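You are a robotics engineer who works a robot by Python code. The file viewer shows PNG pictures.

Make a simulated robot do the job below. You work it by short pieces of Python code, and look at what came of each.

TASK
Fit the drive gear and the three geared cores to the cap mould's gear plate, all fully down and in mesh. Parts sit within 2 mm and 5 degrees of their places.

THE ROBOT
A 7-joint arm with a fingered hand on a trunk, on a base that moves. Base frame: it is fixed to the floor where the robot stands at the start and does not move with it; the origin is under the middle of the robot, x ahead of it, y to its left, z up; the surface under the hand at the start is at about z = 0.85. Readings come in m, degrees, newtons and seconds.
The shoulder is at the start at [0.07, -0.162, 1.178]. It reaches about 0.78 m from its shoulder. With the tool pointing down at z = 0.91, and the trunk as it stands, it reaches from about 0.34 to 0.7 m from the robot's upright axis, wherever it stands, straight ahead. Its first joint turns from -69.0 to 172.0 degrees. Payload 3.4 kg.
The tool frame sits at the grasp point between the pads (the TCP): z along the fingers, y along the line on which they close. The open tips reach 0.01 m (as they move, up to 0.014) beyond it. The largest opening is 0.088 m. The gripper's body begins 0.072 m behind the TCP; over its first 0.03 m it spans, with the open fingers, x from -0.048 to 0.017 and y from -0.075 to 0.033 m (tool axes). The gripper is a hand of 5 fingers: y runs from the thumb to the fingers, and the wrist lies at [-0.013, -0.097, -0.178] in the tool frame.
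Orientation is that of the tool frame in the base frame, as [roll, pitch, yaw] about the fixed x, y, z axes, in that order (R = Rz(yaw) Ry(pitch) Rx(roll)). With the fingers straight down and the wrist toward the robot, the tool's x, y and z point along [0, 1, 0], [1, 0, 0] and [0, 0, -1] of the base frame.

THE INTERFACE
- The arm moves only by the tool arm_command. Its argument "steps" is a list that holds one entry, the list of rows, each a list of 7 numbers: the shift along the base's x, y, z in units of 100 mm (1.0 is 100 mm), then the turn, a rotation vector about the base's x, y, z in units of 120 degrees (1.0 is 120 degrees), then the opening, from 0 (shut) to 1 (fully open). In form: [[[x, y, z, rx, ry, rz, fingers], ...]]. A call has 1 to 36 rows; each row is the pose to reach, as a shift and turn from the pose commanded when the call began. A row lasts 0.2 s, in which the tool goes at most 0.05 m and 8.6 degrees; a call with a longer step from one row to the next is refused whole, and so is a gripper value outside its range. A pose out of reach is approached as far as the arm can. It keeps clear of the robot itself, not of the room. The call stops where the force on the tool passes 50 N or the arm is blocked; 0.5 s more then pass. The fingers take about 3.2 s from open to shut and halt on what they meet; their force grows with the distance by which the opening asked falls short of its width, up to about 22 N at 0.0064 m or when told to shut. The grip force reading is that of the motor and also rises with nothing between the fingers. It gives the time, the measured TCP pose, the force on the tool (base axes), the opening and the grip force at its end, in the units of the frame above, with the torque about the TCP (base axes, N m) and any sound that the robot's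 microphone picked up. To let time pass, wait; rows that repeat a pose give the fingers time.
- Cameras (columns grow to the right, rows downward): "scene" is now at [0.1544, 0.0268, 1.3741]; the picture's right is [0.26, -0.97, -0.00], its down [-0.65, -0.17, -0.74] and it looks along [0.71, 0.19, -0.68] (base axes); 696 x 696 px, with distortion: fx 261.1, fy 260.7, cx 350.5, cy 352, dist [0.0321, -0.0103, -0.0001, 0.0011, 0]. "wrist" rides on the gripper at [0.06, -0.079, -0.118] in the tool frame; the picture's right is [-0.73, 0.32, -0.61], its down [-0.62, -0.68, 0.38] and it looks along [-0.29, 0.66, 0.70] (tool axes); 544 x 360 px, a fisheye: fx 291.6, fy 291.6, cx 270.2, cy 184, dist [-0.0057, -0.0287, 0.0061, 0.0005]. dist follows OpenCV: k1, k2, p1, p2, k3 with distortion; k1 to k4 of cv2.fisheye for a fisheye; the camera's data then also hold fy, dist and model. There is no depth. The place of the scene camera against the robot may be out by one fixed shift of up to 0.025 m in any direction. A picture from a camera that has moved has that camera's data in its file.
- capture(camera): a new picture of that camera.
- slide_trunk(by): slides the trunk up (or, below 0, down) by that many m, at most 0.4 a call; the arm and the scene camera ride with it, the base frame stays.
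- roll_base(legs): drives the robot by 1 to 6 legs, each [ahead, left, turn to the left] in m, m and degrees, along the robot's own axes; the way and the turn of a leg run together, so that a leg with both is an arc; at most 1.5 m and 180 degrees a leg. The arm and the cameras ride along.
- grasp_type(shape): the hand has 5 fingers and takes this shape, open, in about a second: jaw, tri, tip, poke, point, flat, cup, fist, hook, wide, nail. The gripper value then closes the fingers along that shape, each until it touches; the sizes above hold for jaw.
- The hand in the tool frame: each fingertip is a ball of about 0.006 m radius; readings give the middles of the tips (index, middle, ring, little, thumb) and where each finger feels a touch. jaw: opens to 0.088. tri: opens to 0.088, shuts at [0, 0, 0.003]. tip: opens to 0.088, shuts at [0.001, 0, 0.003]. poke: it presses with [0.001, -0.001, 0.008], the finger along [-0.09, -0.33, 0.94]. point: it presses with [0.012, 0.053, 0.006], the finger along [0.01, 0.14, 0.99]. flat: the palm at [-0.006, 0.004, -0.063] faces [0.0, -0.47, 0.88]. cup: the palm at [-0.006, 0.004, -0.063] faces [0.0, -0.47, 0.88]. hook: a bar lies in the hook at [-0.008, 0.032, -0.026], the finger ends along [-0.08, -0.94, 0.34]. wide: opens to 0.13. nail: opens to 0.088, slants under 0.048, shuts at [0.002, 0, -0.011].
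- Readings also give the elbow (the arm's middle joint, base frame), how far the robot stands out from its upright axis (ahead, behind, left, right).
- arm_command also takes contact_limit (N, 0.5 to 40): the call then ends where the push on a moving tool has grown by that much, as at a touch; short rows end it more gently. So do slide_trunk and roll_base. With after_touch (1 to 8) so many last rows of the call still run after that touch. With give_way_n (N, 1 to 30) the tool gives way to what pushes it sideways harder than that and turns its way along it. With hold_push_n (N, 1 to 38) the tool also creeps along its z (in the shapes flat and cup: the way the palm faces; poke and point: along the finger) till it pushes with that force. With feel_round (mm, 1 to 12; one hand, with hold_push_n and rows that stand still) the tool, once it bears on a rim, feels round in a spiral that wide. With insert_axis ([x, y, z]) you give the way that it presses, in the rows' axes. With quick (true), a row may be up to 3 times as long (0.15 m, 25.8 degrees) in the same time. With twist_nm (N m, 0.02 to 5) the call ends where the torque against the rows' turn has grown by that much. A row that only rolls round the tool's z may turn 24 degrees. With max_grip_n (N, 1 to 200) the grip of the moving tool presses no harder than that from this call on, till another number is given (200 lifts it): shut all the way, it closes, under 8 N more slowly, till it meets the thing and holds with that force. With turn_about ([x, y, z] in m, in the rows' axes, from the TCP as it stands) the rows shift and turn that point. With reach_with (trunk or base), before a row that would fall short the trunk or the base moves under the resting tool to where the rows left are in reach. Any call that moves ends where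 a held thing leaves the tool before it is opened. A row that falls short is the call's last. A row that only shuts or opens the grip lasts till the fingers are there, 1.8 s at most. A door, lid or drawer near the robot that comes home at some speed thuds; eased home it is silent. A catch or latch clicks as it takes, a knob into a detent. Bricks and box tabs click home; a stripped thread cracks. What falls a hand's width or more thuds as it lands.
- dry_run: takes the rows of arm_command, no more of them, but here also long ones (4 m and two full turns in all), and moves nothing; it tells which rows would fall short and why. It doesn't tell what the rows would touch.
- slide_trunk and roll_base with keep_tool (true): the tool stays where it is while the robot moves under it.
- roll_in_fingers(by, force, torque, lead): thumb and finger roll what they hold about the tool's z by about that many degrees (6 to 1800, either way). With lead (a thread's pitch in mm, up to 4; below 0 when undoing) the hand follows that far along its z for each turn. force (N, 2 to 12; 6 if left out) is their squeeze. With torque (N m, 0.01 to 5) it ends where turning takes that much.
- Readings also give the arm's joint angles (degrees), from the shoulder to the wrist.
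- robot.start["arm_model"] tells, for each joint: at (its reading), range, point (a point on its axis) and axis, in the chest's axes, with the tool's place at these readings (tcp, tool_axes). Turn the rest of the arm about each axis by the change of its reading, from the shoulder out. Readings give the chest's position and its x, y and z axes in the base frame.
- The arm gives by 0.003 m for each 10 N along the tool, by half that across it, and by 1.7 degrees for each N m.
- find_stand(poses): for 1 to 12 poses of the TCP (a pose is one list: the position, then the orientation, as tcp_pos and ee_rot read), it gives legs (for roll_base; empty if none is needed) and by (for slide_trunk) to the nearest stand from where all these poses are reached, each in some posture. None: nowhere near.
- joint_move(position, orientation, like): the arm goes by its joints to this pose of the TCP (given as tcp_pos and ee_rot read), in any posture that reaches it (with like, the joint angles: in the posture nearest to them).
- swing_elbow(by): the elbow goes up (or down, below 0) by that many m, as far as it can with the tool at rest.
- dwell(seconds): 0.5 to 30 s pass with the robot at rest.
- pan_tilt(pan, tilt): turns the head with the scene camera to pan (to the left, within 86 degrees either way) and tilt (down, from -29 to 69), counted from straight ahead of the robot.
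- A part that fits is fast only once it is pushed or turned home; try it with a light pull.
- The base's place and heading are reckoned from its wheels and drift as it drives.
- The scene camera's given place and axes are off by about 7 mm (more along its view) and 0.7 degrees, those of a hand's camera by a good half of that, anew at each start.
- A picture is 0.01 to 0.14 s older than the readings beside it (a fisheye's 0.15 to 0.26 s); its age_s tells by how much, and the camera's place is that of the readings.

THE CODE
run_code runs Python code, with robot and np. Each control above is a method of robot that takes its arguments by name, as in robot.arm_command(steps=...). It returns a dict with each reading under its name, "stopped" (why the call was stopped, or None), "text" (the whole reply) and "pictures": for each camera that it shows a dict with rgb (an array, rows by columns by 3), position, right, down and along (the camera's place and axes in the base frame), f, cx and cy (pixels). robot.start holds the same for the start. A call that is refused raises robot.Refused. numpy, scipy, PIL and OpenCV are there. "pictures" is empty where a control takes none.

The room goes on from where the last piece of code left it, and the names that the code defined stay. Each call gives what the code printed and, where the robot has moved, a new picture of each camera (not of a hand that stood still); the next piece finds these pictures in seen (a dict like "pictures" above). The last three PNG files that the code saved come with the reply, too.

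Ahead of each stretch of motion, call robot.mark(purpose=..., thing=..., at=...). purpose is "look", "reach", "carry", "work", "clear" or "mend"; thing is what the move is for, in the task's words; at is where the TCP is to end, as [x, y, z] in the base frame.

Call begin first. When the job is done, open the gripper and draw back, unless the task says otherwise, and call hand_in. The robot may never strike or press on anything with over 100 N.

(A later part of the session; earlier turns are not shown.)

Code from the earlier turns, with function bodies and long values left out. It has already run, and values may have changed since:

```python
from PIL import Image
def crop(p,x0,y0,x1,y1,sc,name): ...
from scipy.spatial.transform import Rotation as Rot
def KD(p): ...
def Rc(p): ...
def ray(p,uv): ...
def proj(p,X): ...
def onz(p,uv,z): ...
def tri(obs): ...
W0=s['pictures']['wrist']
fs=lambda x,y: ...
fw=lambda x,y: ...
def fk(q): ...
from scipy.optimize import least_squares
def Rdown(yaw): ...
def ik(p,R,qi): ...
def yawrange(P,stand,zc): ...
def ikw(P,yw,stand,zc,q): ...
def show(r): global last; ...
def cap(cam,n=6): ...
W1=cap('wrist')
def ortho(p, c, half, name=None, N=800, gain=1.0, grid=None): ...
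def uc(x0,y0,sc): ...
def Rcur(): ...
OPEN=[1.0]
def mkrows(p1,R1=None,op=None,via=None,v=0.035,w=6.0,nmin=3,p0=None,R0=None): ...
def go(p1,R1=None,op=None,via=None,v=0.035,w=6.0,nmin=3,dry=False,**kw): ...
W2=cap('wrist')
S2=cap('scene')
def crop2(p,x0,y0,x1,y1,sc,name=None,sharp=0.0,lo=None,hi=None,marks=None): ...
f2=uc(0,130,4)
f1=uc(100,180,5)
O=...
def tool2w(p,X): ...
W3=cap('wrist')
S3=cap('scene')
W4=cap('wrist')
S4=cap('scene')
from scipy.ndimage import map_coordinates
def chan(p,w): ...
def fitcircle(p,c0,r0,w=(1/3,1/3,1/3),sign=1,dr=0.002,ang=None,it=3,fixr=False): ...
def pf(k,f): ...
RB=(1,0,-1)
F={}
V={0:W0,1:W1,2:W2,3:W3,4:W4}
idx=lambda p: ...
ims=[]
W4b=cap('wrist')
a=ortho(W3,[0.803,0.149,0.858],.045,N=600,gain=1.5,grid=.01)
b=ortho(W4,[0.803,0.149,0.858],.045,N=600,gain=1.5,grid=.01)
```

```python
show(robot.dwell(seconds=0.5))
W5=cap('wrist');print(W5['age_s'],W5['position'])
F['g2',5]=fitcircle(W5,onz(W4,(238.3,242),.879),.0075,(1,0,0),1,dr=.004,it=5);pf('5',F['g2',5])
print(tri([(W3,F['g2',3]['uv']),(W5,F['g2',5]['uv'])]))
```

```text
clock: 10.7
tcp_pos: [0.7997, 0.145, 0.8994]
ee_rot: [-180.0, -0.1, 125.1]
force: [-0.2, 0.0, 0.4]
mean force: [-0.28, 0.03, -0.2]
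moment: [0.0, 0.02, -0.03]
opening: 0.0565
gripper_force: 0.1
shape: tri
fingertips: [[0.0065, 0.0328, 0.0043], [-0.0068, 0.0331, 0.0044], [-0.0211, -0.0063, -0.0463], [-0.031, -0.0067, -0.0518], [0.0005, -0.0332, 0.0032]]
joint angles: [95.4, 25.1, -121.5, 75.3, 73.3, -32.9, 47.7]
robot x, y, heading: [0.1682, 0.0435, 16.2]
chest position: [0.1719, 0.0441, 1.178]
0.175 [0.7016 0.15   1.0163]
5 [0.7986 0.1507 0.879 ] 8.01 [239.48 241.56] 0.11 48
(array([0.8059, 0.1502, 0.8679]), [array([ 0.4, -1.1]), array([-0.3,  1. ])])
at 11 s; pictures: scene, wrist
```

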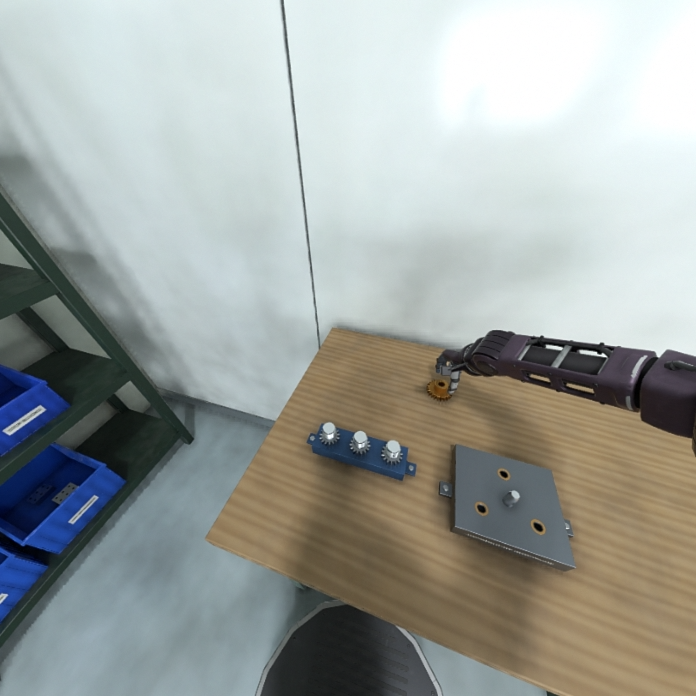

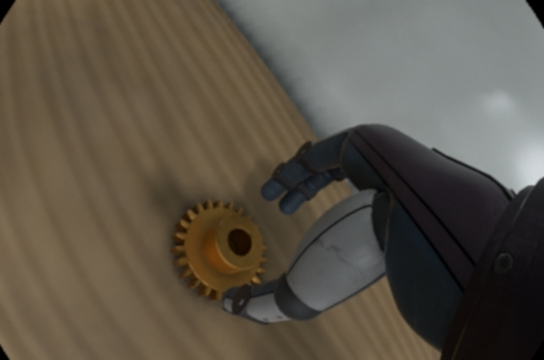

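```python
TC=np.array([0.0602,-0.0785,-0.1173])
Rs=[Rot.from_matrix(Rot.from_euler('xyz',p['rot'],degrees=True).as_matrix().T@Rc(p)) for p in (W1,W2,W3,W4,W5)]
RTC=Rot.concatenate(Rs).mean().as_matrix()
def camT(p,dt=(0,0,0),dr=(0,0,0)):
    q=dict(p);R=Rot.from_rotvec(dr).as_matrix()@RTC
    q['position']=TC+np.array(dt);q['right'],q['down'],q['along']=R.T;return q
def sphere_outline(q,c,r,n=40):
    d=np.array(c)-q['position'];L=np.linalg.norm(d);d/=L;a=np.cross(d,[1,0,0]);a/=np.linalg.norm(a);b=np.cross(d,a)
    t=np.linspace(0,2*np.pi,n,endpoint=False)
    return proj(q,c+r*(np.cos(t)[:,None]*a+np.sin(t)[:,None]*b))
rows=[]
for p in (W1,W5):
    q=camT(p);mk=[(sphere_outline(q,t,.006),(255,0,0)) for t in p['tips'][[0,1,2,4]]]
    u,v=proj(q,p['tips'][1]).astype(int);u2,v2=proj(q,p['tips'][4]).astype(int)
    rows.append(np.hstack([crop2(p,u-36,v-28,u+36,v+24,9,sharp=1,marks=mk),crop2(p,u2-26,v2-26,u2+30,v2+26,9,sharp=1,marks=mk)]))
Image.fromarray(np.vstack(rows)).save('a.png')
```

```text
at 11 s; pictures: a.png
```

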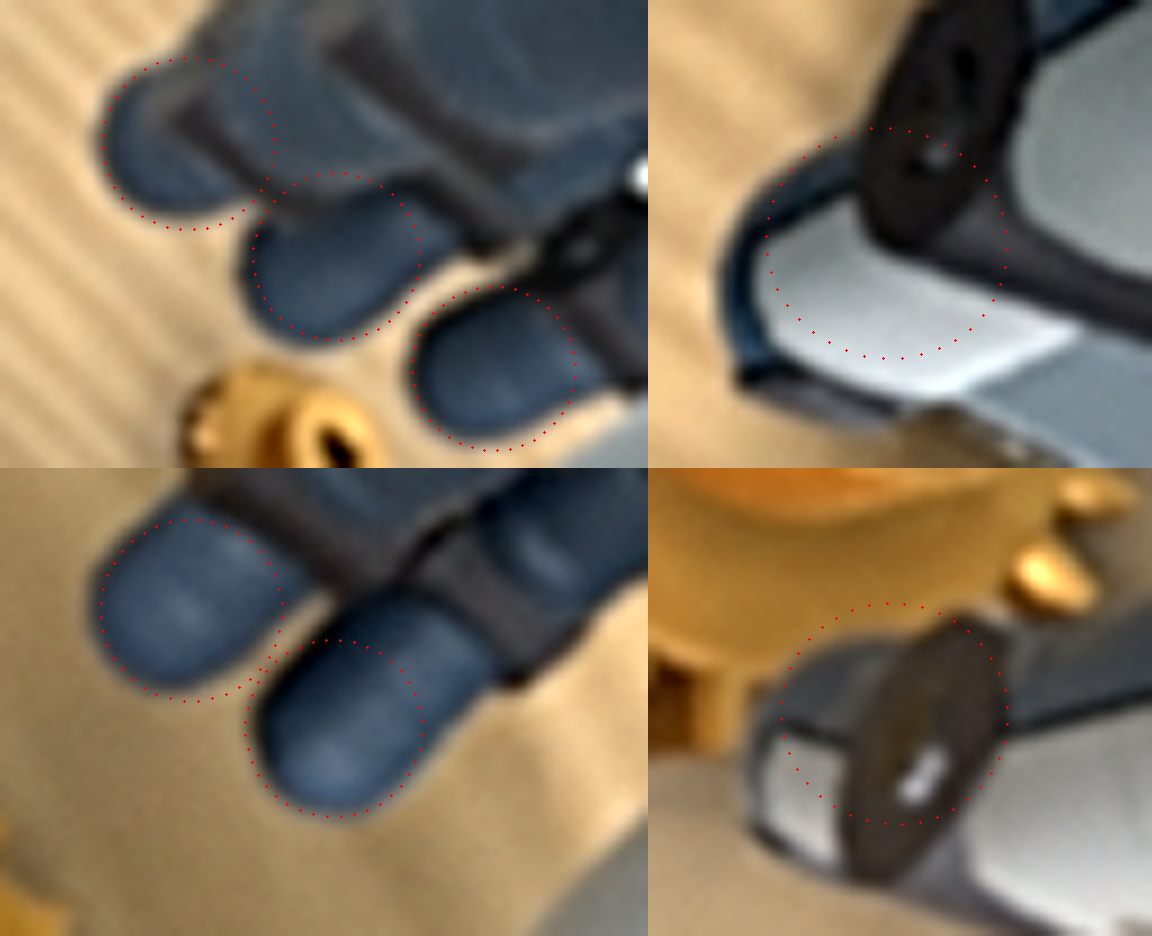

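```python
robot.mark(purpose="reach",thing="drive gear",at=[0.7998,0.1505,0.8735])
r=go([0.7998,0.1505,0.8735],125,0.52,via=[[0.7998,0.1505,0.892]],contact_limit=5)
if not r['stopped']:
    show(robot.arm_command(steps=[[[0,0,0,0,0,0,0.0]]*2]));OPEN[0]=0.0
W6=cap('wrist')
crop2(W6,170,160,350,340,5,'a.png',1.0);
```

```text
clock: 12.2
tcp_pos: [0.8018, 0.1493, 0.8728]
ee_rot: [-180.0, -0.1, 125.1]
force: [-0.6, 0.3, 0.0]
moment: [-0.02, 0.02, 0.0]
opening: 0.0452
gripper_force: 0.1
shape: tri
fingertips: [[0.0074, 0.0289, 0.0038], [-0.0065, 0.0297, 0.0026], [-0.0211, -0.0063, -0.0463], [-0.031, -0.0067, -0.0518], [0.0002, -0.0294, 0.003]]
joint angles: [91.7, 23.4, -121.3, 72.3, 70.7, -31.3, 49.0]
joints allow a turn about the tool's z of: [90.0, 0.0]
robot x, y, heading: [0.1682, 0.0435, 16.2]
chest position: [0.172, 0.0441, 1.178]
clock: 14.2
tcp_pos: [0.8015, 0.1495, 0.8725]
ee_rot: [-180.0, -0.1, 125.1]
force: [-1.1, 0.1, 0.2]
mean force: [-0.13, 0.29, -0.09]
moment: [-0.01, 0.0, 0.03]
opening: 0.0222
gripper_force: 21.6
shape: tri
fingertips: [[0.0071, 0.0182, 0.0031], [-0.0074, 0.0177, 0.0023], [-0.0212, -0.006, -0.0522], [-0.0306, -0.0061, -0.0564], [-0.0004, -0.0184, 0.0014]]
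touch: [[0.0061, 0.0155, 0.003], [-0.007, 0.0154, 0.0019], -, -, [-0.0008, -0.0151, 0.002]]
joint angles: [91.7, 23.4, -121.3, 72.3, 70.7, -31.2, 49.0]
joints allow a turn about the tool's z of: [90.0, 0.0]
robot x, y, heading: [0.1682, 0.0435, 16.2]
chest position: [0.172, 0.0442, 1.178]
at 14 s; pictures: scene, wrist, a.png
```

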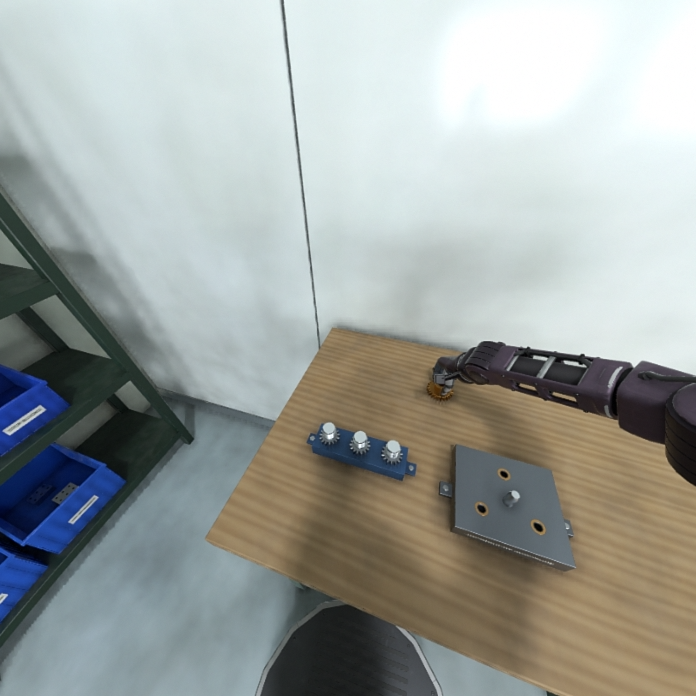

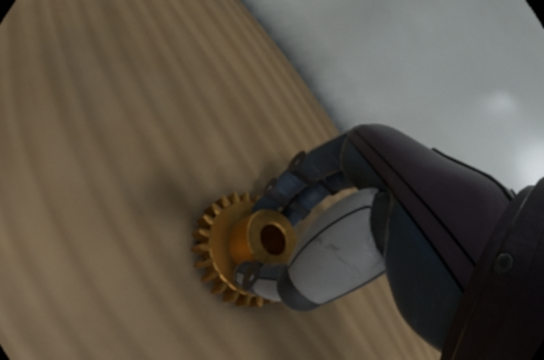

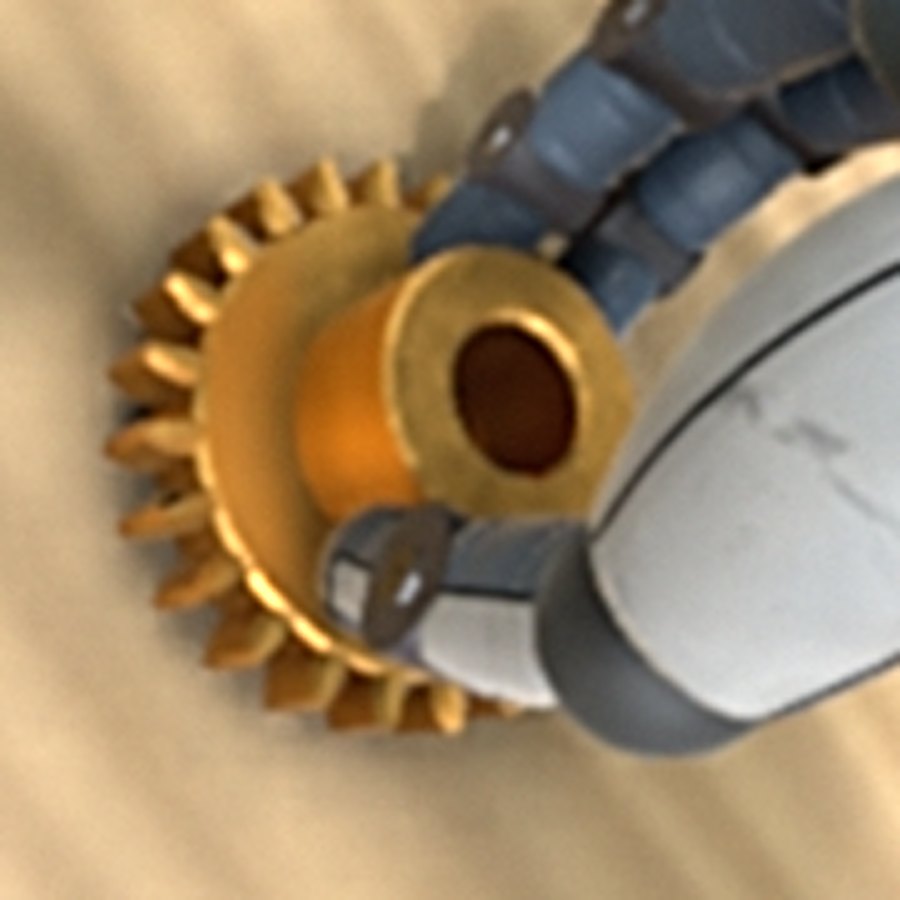

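```python
q=camT(W6)
for z in (-0.004,-0.006,-0.008):
    f=fitcircle(q,onz(q,(272.6,239),z),.008,(1,0,0),1);pf('bore',f)
    g=fitcircle(q,f['c'],.016,RB,-1,ang=np.arange(70,170,5),fixr=False);
    g2=fitcircle(q,f['c'],.016,RB,-1,ang=np.arange(70,170,5),it=1)
    print('  hub r',np.median(np.linalg.norm(onz(q,g2['E'],z)-f['c'],axis=1)))
for z in (0.010,0.012,0.014):
    pf('root',fitcircle(q,[0,0.001,z],.0268,(1,0,0),-1,ang=np.arange(-90,80,3),dr=.003))
F['g2',6]=fitcircle(W6,onz(W6,(272.6,239),.879),.008,(1,0,0),1);pf('w',F['g2',6])
R=Rcur().as_matrix();print(R.T@(W6['position']-W6['tcp']),R.T@(W5['position']-W5['tcp']))
pf('hub3',fitcircle(W3,F['g2',3]['c'],.016,(0,.5,.5),-1))
pf('root3',fitcircle(W3,[.8021,.1473,.860],.0268,(1,0,0),-1))
```

```text
bore [-0.0016  0.0002 -0.004 ] 8.18 [272.83 239.19] 0.066 48
  hub r 0.01679999999999996
bore [-0.0005 -0.0012 -0.006 ] 8.04 [272.84 239.19] 0.065 48
  hub r 0.01646666666666665
bore [ 0.0006 -0.0026 -0.008 ] 7.89 [272.82 239.2 ] 0.067 48
  hub r 0.016200000000000006
root [-0.0026  0.0005  0.01  ] 30.9 [258.75 245.82] 0.587 50
root [-0.0006 -0.0011  0.012 ] 27.58 [252.99 247.  ] 0.282 53
root [-0.0015  0.      0.014 ] 27.93 [252.87 247.04] 0.304 53
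w [0.7981 0.1498 0.879 ] 7.93 [272.84 239.22] 0.069 48
[ 0.062  -0.0789 -0.1162] [ 0.0607 -0.0774 -0.1168]
hub3 [0.8012 0.1469 0.879 ] 15.85 [143.97 208.78] 0.231 48
root3 [0.8018 0.147  0.86  ] 26.84 [137.42 218.09] 0.237 43
at 14 s; pictures: none, as the robot has not moved
```

```python
def tcpcam(p):
    R=Rc(p)@RTC.T
    return p['position']-R@TC,R
def go(p1,R1=None,op=None,via=None,v=0.035,w=6.0,nmin=3,dry=False,hold=0,p0=None,**kw):
    rows=mkrows(p1,R1,op,via,v,w,nmin,p0=p0)
    rows=(rows+[rows[-1]]*hold)[:36]
    if dry: print(robot.dry_run(steps=[rows])['text']);return
    r=robot.arm_command(steps=[rows],**kw)
    if op is not None: OPEN[0]=op
    show(r);return r
robot.mark(purpose="carry",thing="drive gear",at=[0.5952,-0.0237,0.903])
go([0.5952,-0.0237,0.948],125,0.0,via=[[0.8015,0.1495,0.97],[0.70,0.06,0.99],[0.5952,-0.0237,0.99]],hold=2)
W7=cap('wrist');S7=cap('scene')
crop2(W7,60,130,350,360,4,'a.png',1.0);
```

```text
clock: 17.5
tcp_pos: [0.5931, -0.0223, 0.9495]
ee_rot: [179.9, -0.1, 124.6]
force: [0.1, 0.8, -4.2]
mean force: [0.06, 0.09, -3.31]
moment: [-0.01, 0.01, -0.03]
opening: 0.0219
gripper_force: 21.6
shape: tri
fingertips: [[0.0071, 0.0182, 0.0031], [-0.0074, 0.0177, 0.0023], [-0.0211, -0.0038, -0.0549], [-0.0307, -0.0049, -0.0588], [-0.0004, -0.0183, 0.0013]]
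touch: [[0.0067, 0.0149, 0.0034], [-0.0072, 0.0152, 0.003], -, -, [-0.0009, -0.0154, 0.0023]]
joint angles: [105.8, 72.7, -121.8, 142.2, 45.1, -56.0, 65.5]
joints allow a turn about the tool's z of: [10.0, -220.0]
robot x, y, heading: [0.1682, 0.0436, 16.2]
chest position: [0.1717, 0.0434, 1.1789]
at 18 s; pictures: scene, wrist, a.png
```

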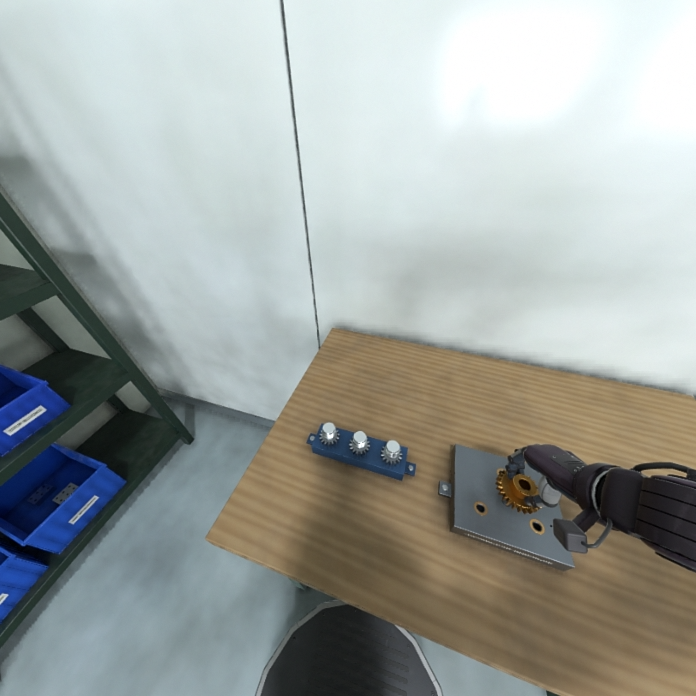

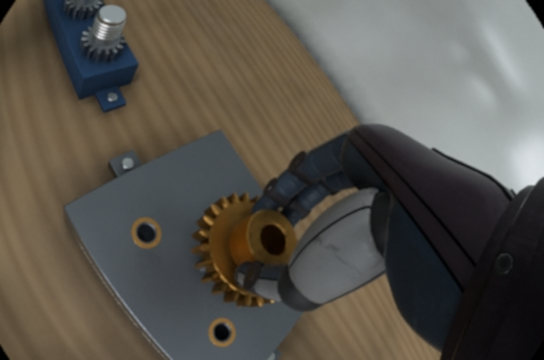

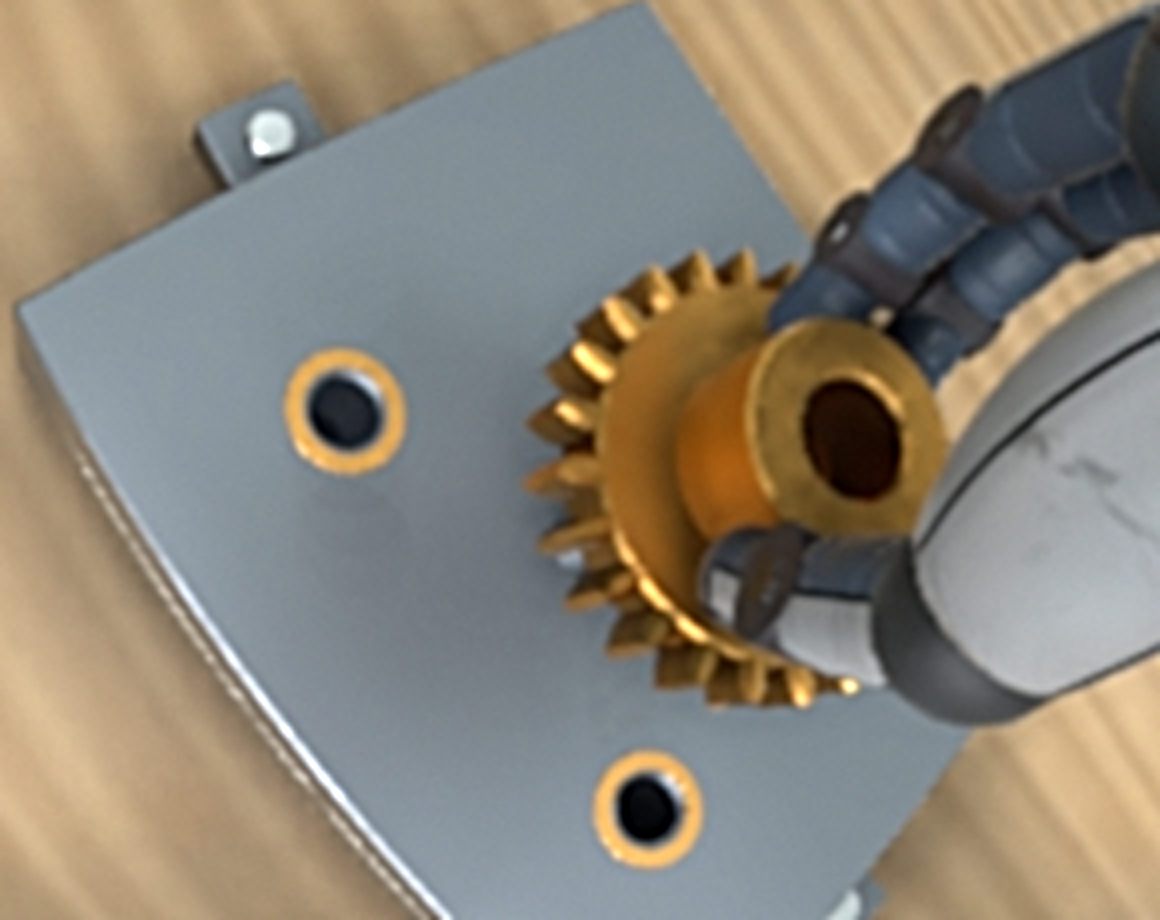

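```python
V.update({5:W5,6:W6,7:W7})
f7=uc(60,130,4)
for z in (.8784,):
    F['hleft',7]=fitcircle(W7,onz(W7,f7(345,411),z),.0105,RB,-1);F['hright',7]=fitcircle(W7,onz(W7,f7(648,809),z),.0105,RB,-1)
    pf('L',F['hleft',7]);pf('R',F['hright',7])
    a,b=F['hleft',7]['c'],F['hright',7]['c'];d=b-a;print(np.linalg.norm(d),(a+b)/2+np.array([-d[1],d[0],0])/np.sqrt(12))
print(tri([(W2,F['hleft',2]['uv']),(W7,F['hleft',7]['uv'])]))
print(tri([(W2,f2(658,201)),(W7,f7(642,0))]),tri([(W2,f2(58,559)),(W7,f7(18,307))]))
print(tri([(W2,f2(290,358)),(W7,f7(272,132))]))
q=camT(W7);f=fitcircle(q,onz(q,(272.6,239),-.006),.008,(1,0,0),1);pf('bore',f)
t,R=tcpcam(W7);print(t,Rot.from_matrix(R).as_euler('xyz',degrees=True),t+R@f['c'],t+R@(f['c']+[0,0,.03]))
crop2(W7,40,0,150,115,8,'b.png',1.0);
```

```text
L [0.5595 0.0125 0.8784] 10.66 [145.97 232.22] 0.065 48
R [ 0.5802 -0.0717  0.8784] 10.66 [221.87 332.01] 0.004 48
0.08668192098610843 [ 0.5941 -0.0236  0.8784]
(array([0.5596, 0.0118, 0.8788]), [array([-0.6, -0.6]), array([0.6, 0.7])])
(array([0.6575, 0.0806, 0.8776]), [array([-0.4, -0.4]), array([0.3, 0.4])]) (array([0.5099, 0.043 , 0.8795]), [array([-0.6, -0.6]), array([0.7, 0.7])])
(array([0.5704, 0.0719, 0.8598]), [array([-0.4, -0.4]), array([0.4, 0.5])])
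bore [-0.0005 -0.0012 -0.006 ] 7.99 [272.87 239.2 ] 0.067 48
[ 0.5938 -0.0223  0.949 ] [179.9588  -0.1438 124.5911] [ 0.5931 -0.0234  0.955 ] [ 0.5931 -0.0234  0.925 ]
at 18 s; pictures: b.png
```

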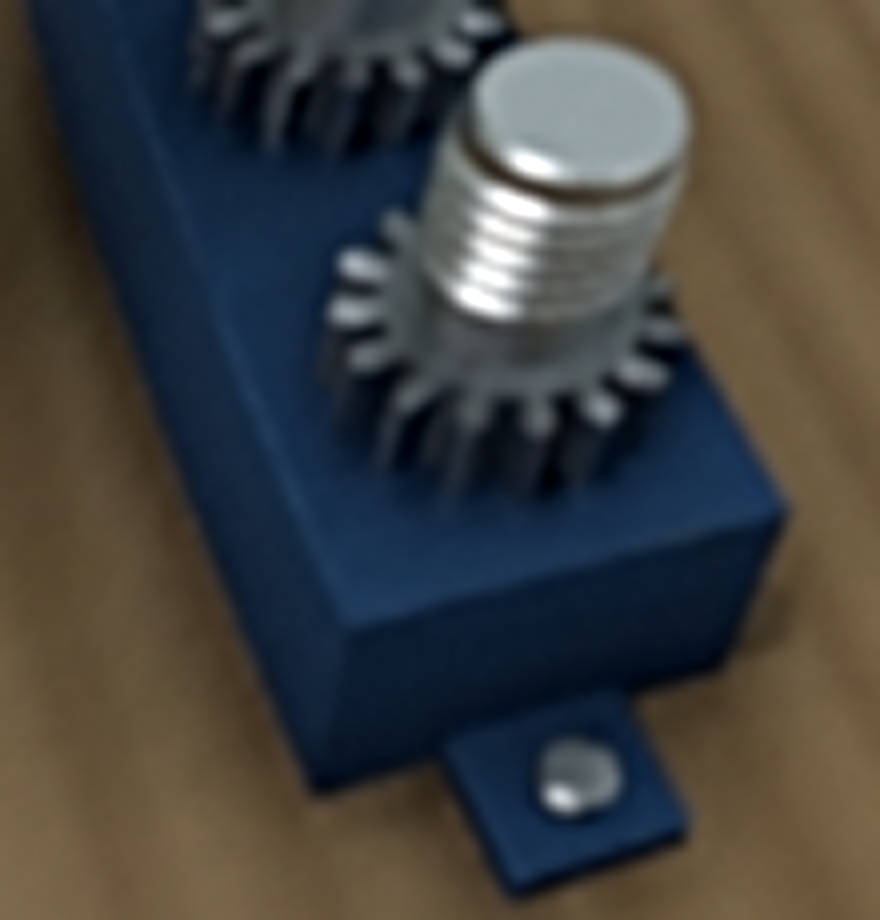

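```python
def rel(pts,op=None,**kw):
    # pts: (dx,dy,dz mm, yaw deg)
    op=OPEN[0] if op is None else op
    rows=[[p[0]/100,p[1]/100,p[2]/100,0,0,(p[3] if len(p)>3 else 0)/120,op] for p in pts]
    r=robot.arm_command(steps=[[[float(x) for x in a] for a in rows]],**kw);OPEN[0]=op;show(r);return r
robot.mark(purpose="carry",thing="drive gear",at=[0.5948,-0.0225,0.902])
rel([(1.0,-0.3,-z) for z in (4,8,11,14,17,20,24,28,32,36,40,43,45,47,49,51)],contact_limit=6)
W8=cap('wrist');S8=cap('scene');print(tcpcam(W8)[0])
crop2(W8,60,130,350,360,4,'a.png',1.0);
```

```text
clock: 21.2
tcp_pos: [0.5931, -0.0218, 0.9047]
ee_rot: [-180.0, 0.2, 124.7]
force: [-2.7, 0.4, -2.4]
moment: [0.01, 0.05, 0.0]
opening: 0.0209
gripper_force: 22.3
shape: tri
fingertips: [[0.0068, 0.0171, 0.0022], [-0.008, 0.017, 0.0037], [-0.0211, -0.0038, -0.0549], [-0.0307, -0.0049, -0.0588], [-0.0004, -0.0183, 0.0013]]
touch: [[0.0048, 0.0142, 0.003], [-0.0071, 0.0133, 0.003], -, -, [-0.0018, -0.0155, 0.0024]]
joint angles: [96.5, 70.6, -122.9, 138.9, 33.7, -52.9, 70.3]
joints allow a turn about the tool's z of: [30.0, -30.0]
robot x, y, heading: [0.1682, 0.0436, 16.2]
chest position: [0.1701, 0.0435, 1.1779]
stopped in row 16: the force on the tool changed by as much as was asked; the commanded pose now lies on the row's line, as far along as the tool got
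[ 0.5937 -0.0215  0.9046]
at 21 s; pictures: scene, wrist, a.png
```

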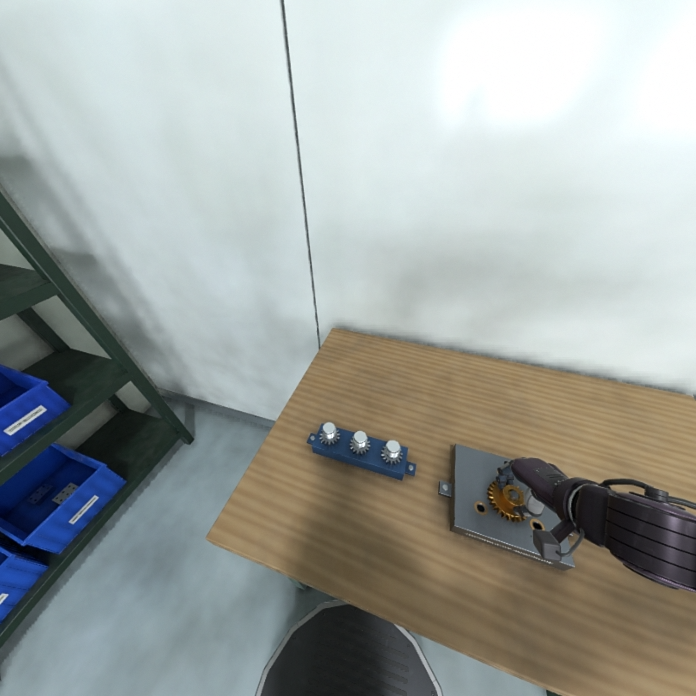

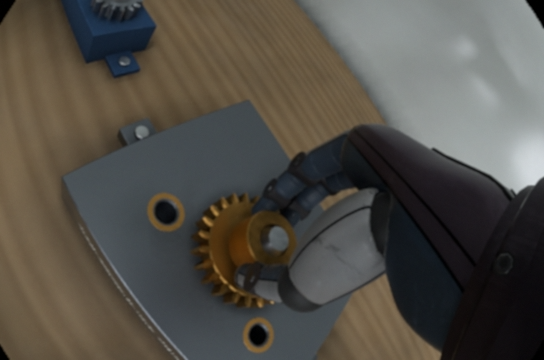

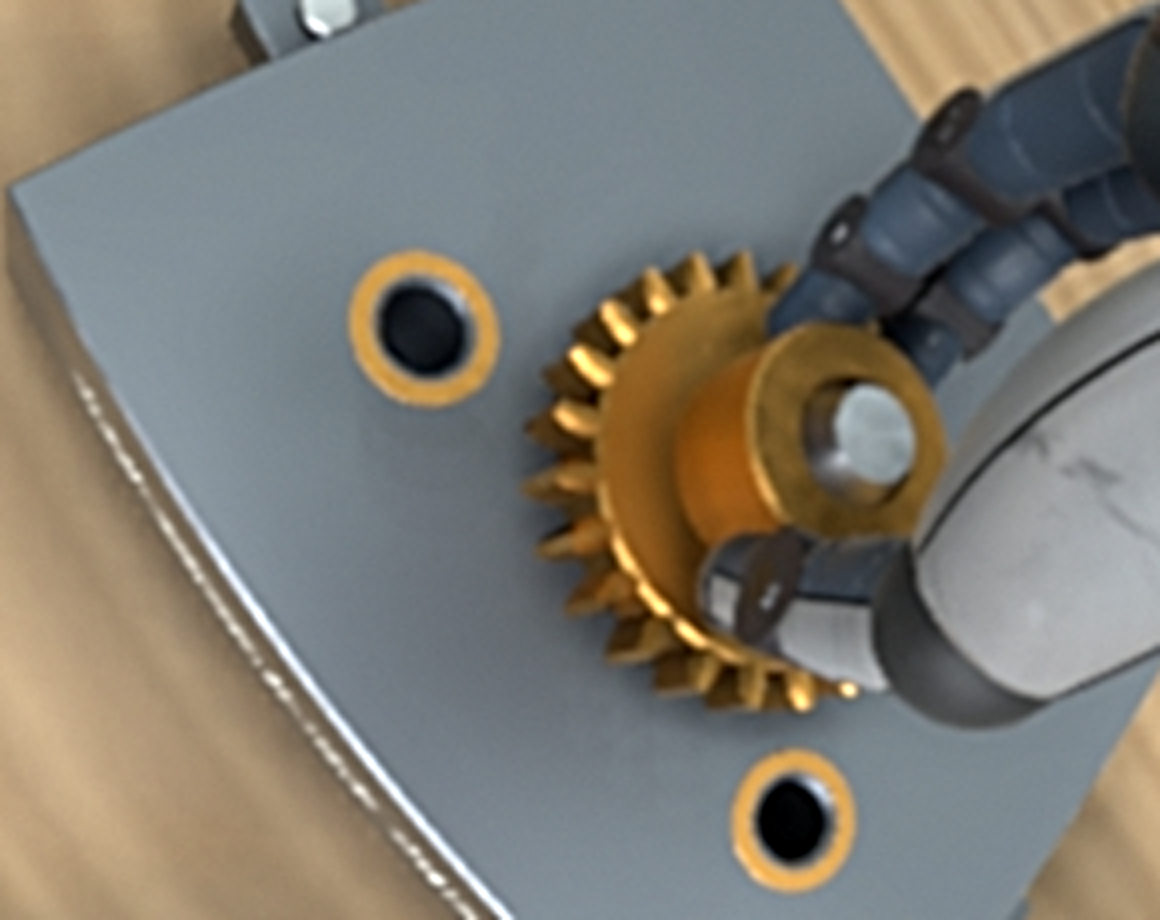

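```python
robot.mark(purpose="work",thing="drive gear",at=[0.5935,-0.0218,0.903])
rel([(-0.3,0,-1.5),(-0.6,0,-3),(-0.6,0,-3),(-0.6,0,-3)])
W9=cap('wrist');t,R=tcpcam(W9);print(t)
V.update({8:W8,9:W9})
for i in (8,9):
    p=V[i];z=.8784
    F['hleft',i]=fitcircle(p,onz(p,f7(424,328),z),.0105,RB,-1);F['hright',i]=fitcircle(p,onz(p,f7(793,820),z),.0105,RB,-1)
    pf('L',F['hleft',i]);pf('R',F['hright',i])
    a,b=F['hleft',i]['c'],F['hright',i]['c'];d=b-a;print(np.linalg.norm(d),(a+b)/2+np.array([-d[1],d[0],0])/np.sqrt(12))
    F['shafttop',i]=fitcircle(p,onz(p,f7(875,434),.913),.006,(0,0,1),-1,dr=.0015);pf('st',F['shafttop',i])
crop2(W9,60,130,350,360,4,'a.png',1.0);
```

```text
clock: 22.2
tcp_pos: [0.5935, -0.0233, 0.9034]
ee_rot: [179.8, 0.2, 124.7]
force: [-0.4, 0.0, 5.5]
mean force: [-0.79, -0.37, 4.5]
moment: [-0.02, 0.06, -0.02]
opening: 0.0209
gripper_force: 22.2
shape: tri
fingertips: [[0.0068, 0.0171, 0.0022], [-0.008, 0.017, 0.0037], [-0.0211, -0.0038, -0.0549], [-0.0307, -0.0049, -0.0588], [-0.0004, -0.0183, 0.0013]]
touch: [[0.005, 0.014, 0.0035], [-0.0068, 0.0144, 0.0032], -, -, [-0.001, -0.0161, 0.0016]]
joint angles: [96.1, 70.5, -122.8, 139.0, 33.1, -53.0, 70.7]
joints allow a turn about the tool's z of: [30.0, -30.0]
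robot x, y, heading: [0.1682, 0.0435, 16.2]
chest position: [0.17, 0.0433, 1.178]
[ 0.5942 -0.0221  0.9033]
L [0.5591 0.0134 0.8784] 10.75 [165.82 211.41] 0.064 48
R [ 0.58   -0.0717  0.8784] 10.74 [258.38 334.77] 0.066 48
0.08760812597337549 [ 0.5941 -0.0231  0.8784]
st [ 0.5946 -0.0232  0.913 ] 6.49 [278.52 238.15] 0.052 47
L [0.5595 0.0125 0.8784] 10.69 [166.42 211.31] 0.06 48
R [ 0.5803 -0.0722  0.8784] 10.69 [259.24 334.9 ] 0.064 48
0.0871897356118107 [ 0.5944 -0.0239  0.8784]
st [ 0.5947 -0.0239  0.913 ] 6.48 [279.56 237.95] 0.051 45
at 22 s; pictures: scene, wrist, a.png
```

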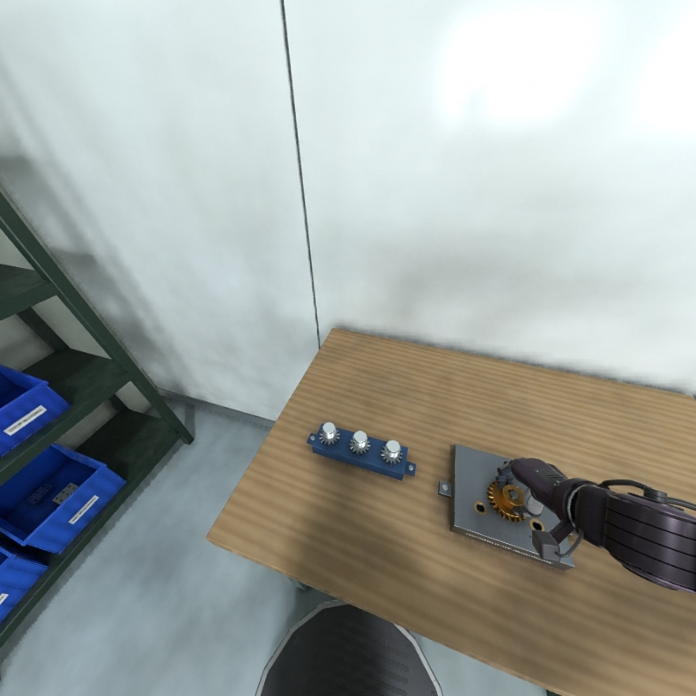

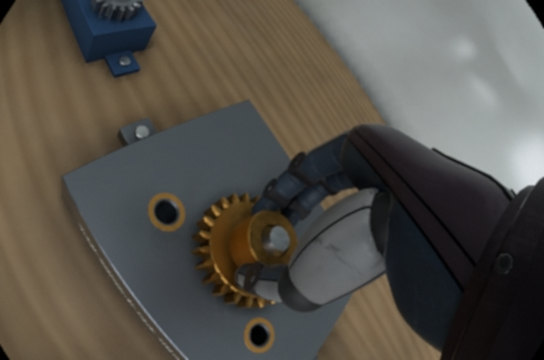

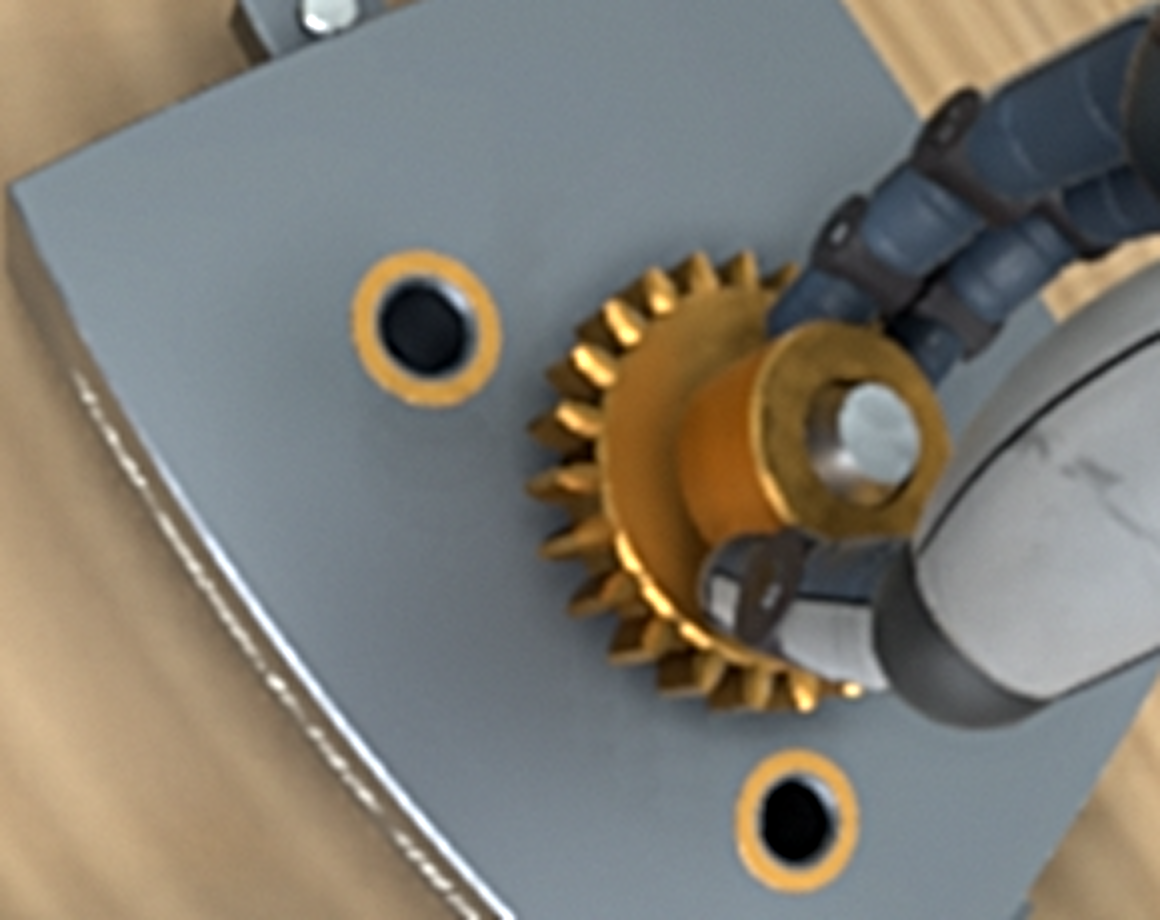

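```python
F['c3',7]=fitcircle(W7,onz(W7,uc(40,0,8)(578,112),.92),.0125,(0,0,1),-1);pf('c3',F['c3',7])
print(tri([(W1,F['c3',1]['uv']),(W2,F['c3',2]['uv']),(W7,F['c3',7]['uv'])]))
robot.mark(purpose="clear",thing="drive gear",at=[0.594,-0.022,0.95])
rel([(0,0,0)],op=0.55)
robot.mark(purpose="reach",thing="first geared core",at=[0.5653,0.1816,0.913])
go([0.5653,0.1816,0.942],150,0.55,via=[[0.594,-0.022,0.99],[0.58,0.08,0.98],[0.5653,0.1816,0.985]],hold=2)
W10=cap('wrist');S10=cap('scene');V[10]=W10
crop2(W10,150,160,330,340,5,'a.png',1.0);
```

```text
c3 [0.562  0.1809 0.92  ] 12.75 [111.83  13.05] 0.307 48
(array([0.564 , 0.1823, 0.9191]), [array([-0.8,  0.9]), array([ 0.4, -1. ]), array([ 1.7, -0.1])])
clock: 24.9
tcp_pos: [0.5937, -0.0236, 0.9037]
ee_rot: [-179.9, 0.4, 124.7]
force: [1.0, 0.0, 0.2]
mean force: [0.13, -0.11, -0.07]
moment: [-0.01, 0.0, 0.01]
opening: 0.0494
gripper_force: 0.1
shape: tri
fingertips: [[0.0064, 0.0298, 0.0048], [-0.0074, 0.0299, 0.0025], [-0.0207, -0.0061, -0.0471], [-0.0316, -0.0076, -0.0522], [0.0005, -0.0308, 0.0026]]
joint angles: [96.2, 70.6, -122.7, 139.0, 33.4, -53.1, 70.4]
joints allow a turn about the tool's z of: [30.0, -30.0]
robot x, y, heading: [0.1682, 0.0435, 16.2]
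chest position: [0.1713, 0.0425, 1.1778]
clock: 27.6
tcp_pos: [0.5678, 0.183, 0.939]
ee_rot: [179.8, -0.1, 150.2]
force: [-0.2, -0.9, 0.4]
mean force: [-0.1, 0.15, -0.06]
moment: [0.01, 0.0, 0.0]
opening: 0.0494
gripper_force: 0.0
shape: tri
fingertips: [[0.0064, 0.0298, 0.0048], [-0.0074, 0.0299, 0.0025], [-0.0207, -0.0061, -0.0471], [-0.0316, -0.0076, -0.0522], [0.0005, -0.0308, 0.0026]]
joint angles: [97.6, 31.4, -112.6, 125.6, 48.1, -51.2, 68.0]
joints allow a turn about the tool's z of: [150.0, -30.0]
robot x, y, heading: [0.1682, 0.0435, 16.2]
chest position: [0.1708, 0.0453, 1.1785]
at 28 s; pictures: scene, wrist, a.png
```

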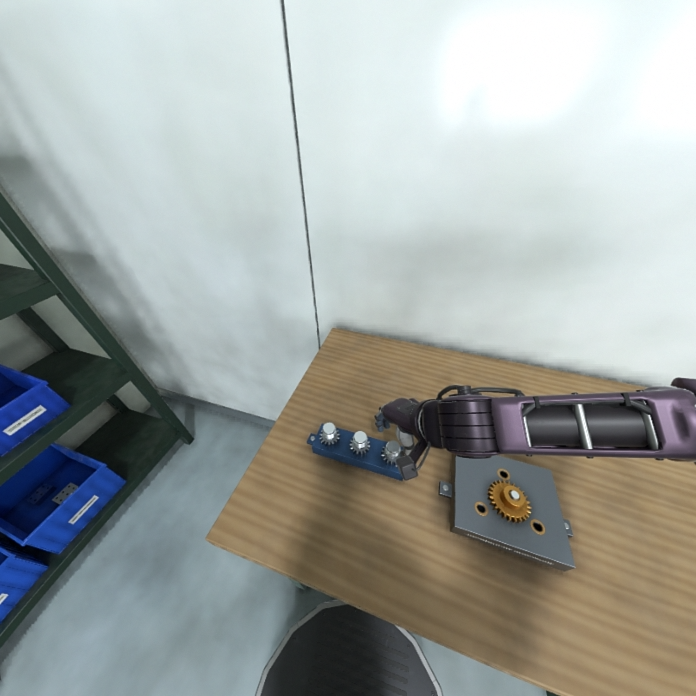

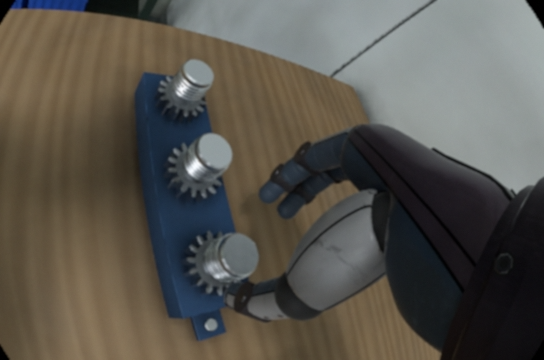

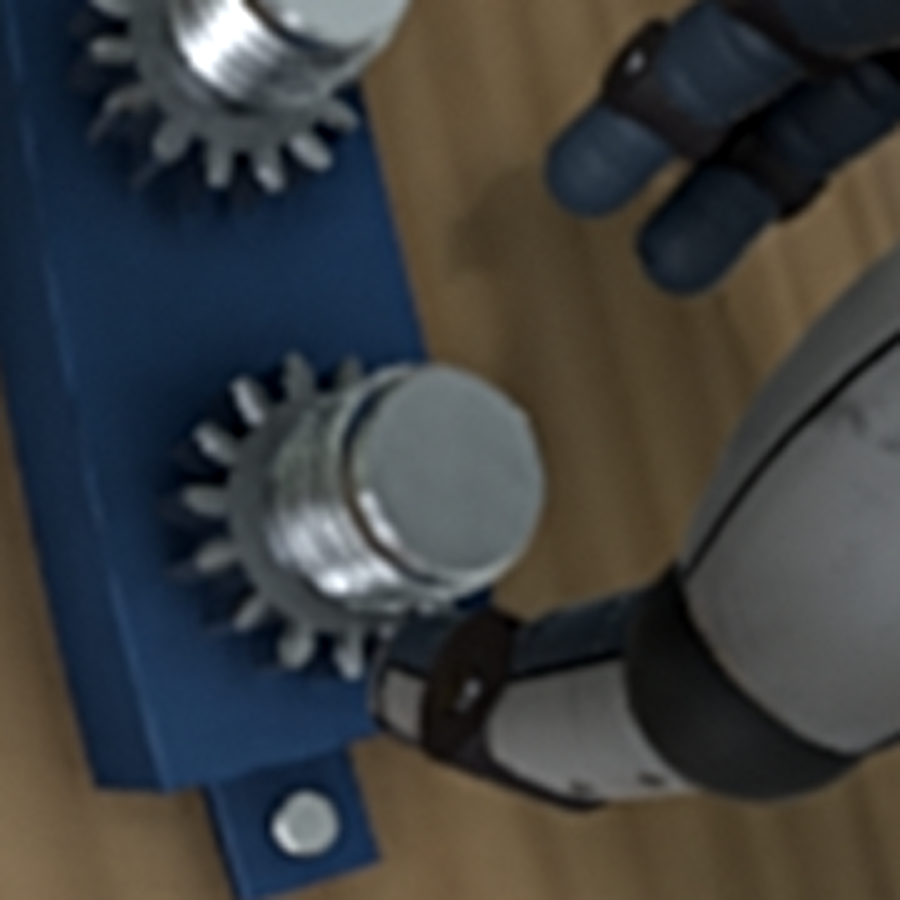

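```python
f10=uc(150,160,5)
for k,uv in (('c3',f10(447,470)),('c2',(215,151)),('c1',(198.5,72.5))):
    F[k,10]=fitcircle(W10,onz(W10,uv,.92),.0127,(0,0.5,.5),-1,dr=.0015);pf(k,F[k,10])
def mount(p,dt,dr):
    # corrected camera: dt, dr in tool frame
    q=dict(p);t,R=tcpcam(p);q['position']=t+R@(TC+dt);M=R@Rot.from_rotvec(dr).as_matrix()@RTC
    q['right'],q['down'],q['along']=M.T;return q
OBS=[(k,i,f['uv'],0.35) for (k,i),f in F.items() if i not in (0,3,4,8)]
OBS+=[('pFL',1,f1(826,460),.7),('pFL',2,f2(658,201),.5),('pFL',7,f7(642,0),.5),('pNL',2,f2(58,559),.5),('pNL',7,f7(18,307),.5),('pNL',9,f7(9,185),.5),
('boltL',2,f2(290,358),.5),('boltL',7,f7(272,132),.5),('rboltR',1,f1(557,496),.5),('rboltR',2,f2(242,69),.5),('rboltR',7,uc(40,0,8)(580,773),.5),('rboltR',10,f10(307,823),.5)]
def BA(OBS):
    keys=sorted({o[0] for o in OBS});vs=sorted({o[1] for o in OBS})
    X0=np.array([tri([(V[i],uv) for k2,i,uv,_ in OBS if k2==k])[0] if sum(o[0]==k for o in OBS)>1 else [onz(V[i],uv,.8784) for k2,i,uv,_ in OBS if k2==k][0] for k in keys])
    def un(x): return x[:3]/1e3,x[3:6]/1e3,X0+x[6:6+3*len(keys)].reshape(-1,3)/1e3,x[6+3*len(keys):].reshape(-1,6)/1e3
    def res(x):
        dt,dr,X,E=un(x);C={}
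        for j,i in enumerate(vs): C[i]=mount(V[i],dt+E[j,:3],dr+E[j,3:])
        r=[(proj(C[i],X[keys.index(k)])-uv)/sg for k,i,uv,sg in OBS]
        r+=[dt/.003,dr/.007,E[:,:3].ravel()/.0005,E[:,3:].ravel()/.001]
        H=X[[keys.index(k) for k in ('hfar','hleft','hright')]];st=X[keys.index('shafttop')]
        r+=[(np.linalg.norm(H-np.roll(H,1,0),axis=1)-.0866)/.0004,(H[:,2]-H[:,2].mean())/.0001,(H.mean(0)-st)[:2]/.0001]
        D=np.linalg.norm(H-np.roll(H,1,0),axis=1);r+=[(D-D.mean())/.00005]
        Cz=X[[keys.index(k) for k in ('c1','c2','c3')],2];r+=[(Cz-Cz.mean())/.0001]
        t,R=tcpcam(W6);g=R.T@(X[keys.index('g2')]-t)-E[vs.index(6),:3];r+=[(g[:2]-[-.0004,.0007])/.0004]
        return np.concatenate(r)
    o=least_squares(res,np.zeros(6+3*len(keys)+6*len(vs)),loss='soft_l1')
    dt,dr,X,E=un(o.x);sd=np.sqrt(np.diag(np.linalg.inv(o.jac.T@o.jac)))
    print('dt',dt*1e3,sd[:3],'dr deg',np.degrees(dr),np.degrees(sd[3:6]/1e3),'cost',o.cost,len(o.fun)-len(o.x))
    for k,x in zip(keys,X): print(k,x)
    print(dict(zip(vs,(E[:,:3]*1e3).round(1).tolist())))
    return dt,dr,dict(zip(keys,X))
DT,DR,PX=BA(OBS)
print(tcpcam(W10)[0])
```

```text
c3 [0.5643 0.1798 0.92  ] 12.51 [239.88 254.23] 0.116 46
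c2 [0.5489 0.2432 0.92  ] 12.65 [214.65 150.06] 0.194 46
c1 [0.5332 0.3069 0.92  ] 12.75 [198.35  71.29] 0.274 48
dt [-0.2463  3.5278  0.0515] [1.1461 1.1295 2.9995] dr deg [0.2772 0.0368 0.3634] [0.1566 0.1262 0.1653] cost 7.7014428808108475 46
boltL [0.5726 0.0726 0.8607]
c1 [0.5358 0.3086 0.9195]
c2 [0.5512 0.2453 0.9195]
c3 [0.5663 0.1819 0.9195]
g2 [0.8011 0.1512 0.8782]
hfar [ 0.6445 -0.0114  0.8791]
hleft [0.5616 0.013  0.8791]
hright [ 0.5819 -0.071   0.8791]
pFL [0.6586 0.0802 0.8792]
pNL [0.5121 0.0444 0.8803]
rboltR [0.5765 0.1411 0.857 ]
shafttop [ 0.596  -0.0231  0.9137]
{1: [0.1, -0.2, -0.0], 2: [0.4, -0.0, 0.1], 5: [-0.2, -0.3, 0.1], 6: [0.2, 0.3, -0.1], 7: [-0.3, -0.1, -0.4], 9: [-0.3, 0.0, 0.3], 10: [-0.0, 0.2, 0.0]}
[0.5689 0.1841 0.9386]
at 28 s; pictures: none, as the robot has not moved
```

```python
def M(p): return mount(p,DT,DR)
def polar(p,c,z,r0,r1,w=(1/3,1/3,1/3),nr=12):
    A=np.radians(np.arange(0,360,1.));rs=np.linspace(r0,r1,nr)
    X=np.stack([c[0]+np.cos(A)[:,None]*rs,c[1]+np.sin(A)[:,None]*rs,np.full((360,nr),z)],-1)
    uv=proj(p,X.reshape(-1,3));return map_coordinates(chan(p,w),[uv[:,1],uv[:,0]],order=1,mode='nearest').reshape(360,nr).mean(1)
from scipy.ndimage import gaussian_filter1d
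def phase(p,c,z,r0,r1,N,a0,half,w=(1/3,1/3,1/3)):
    v=polar(p,c,z,r0,r1,w);v=v-gaussian_filter1d(v,180/N,mode='wrap');a=np.arange(360)
    d=(a-a0+180)%360-180;W=np.cos(np.pi/2*np.clip(d/half,-1,1))
    s_=(W*v*np.exp(1j*np.radians(N*a))).sum()/W.sum()
    return round(np.degrees(np.angle(s_))/N%(360/N),2),round(abs(s_),2)
def camdir(p,c): d=p['position']-c;return np.degrees(np.arctan2(d[1],d[0]))
m=M(W10)
for k in ('c3','c2','c1'):
    print(k,[(N,phase(m,PX[k],.890,.018,.021,N,camdir(m,PX[k]),100)) for N in (14,15,16,17)])
m9=M(W9);C0=PX['shafttop']
print([(z,phase(m9,C0,z,.028,.031,24,camdir(m9,C0),70,(1,1,0))) for z in (.887,.889,.891)])
Image.fromarray(np.vstack([np.hstack([ortho(m,[*PX[k][:2],.891],.04,N=500,gain=1.7,grid=.01) for k in ('c3','c2')]),np.hstack([ortho(m,[*PX['c1'][:2],.891],.04,N=500,gain=1.7,grid=.01),ortho(m9,[*C0[:2],.891],.04,N=500,gain=1.7,grid=.01)])])).save('a.png')
```

```text
c3 [(14, (np.float64(22.82), np.float64(10.6))), (15, (np.float64(10.51), np.float64(12.68))), (16, (np.float64(22.39), np.float64(7.48))), (17, (np.float64(12.85), np.float64(0.64)))]
c2 [(14, (np.float64(10.99), np.float64(9.65))), (15, (np.float64(1.97), np.float64(11.73))), (16, (np.float64(16.2), np.float64(6.36))), (17, (np.float64(0.34), np.float64(0.63)))]
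c1 [(14, (np.float64(2.73), np.float64(8.71))), (15, (np.float64(19.37), np.float64(8.88))), (16, (np.float64(11.28), np.float64(4.32))), (17, (np.float64(6.28), np.float64(0.26)))]
[(0.887, (np.float64(8.88), np.float64(17.57))), (0.889, (np.float64(9.58), np.float64(25.0))), (0.891, (np.float64(10.21), np.float64(22.01)))]
at 28 s; pictures: a.png
```

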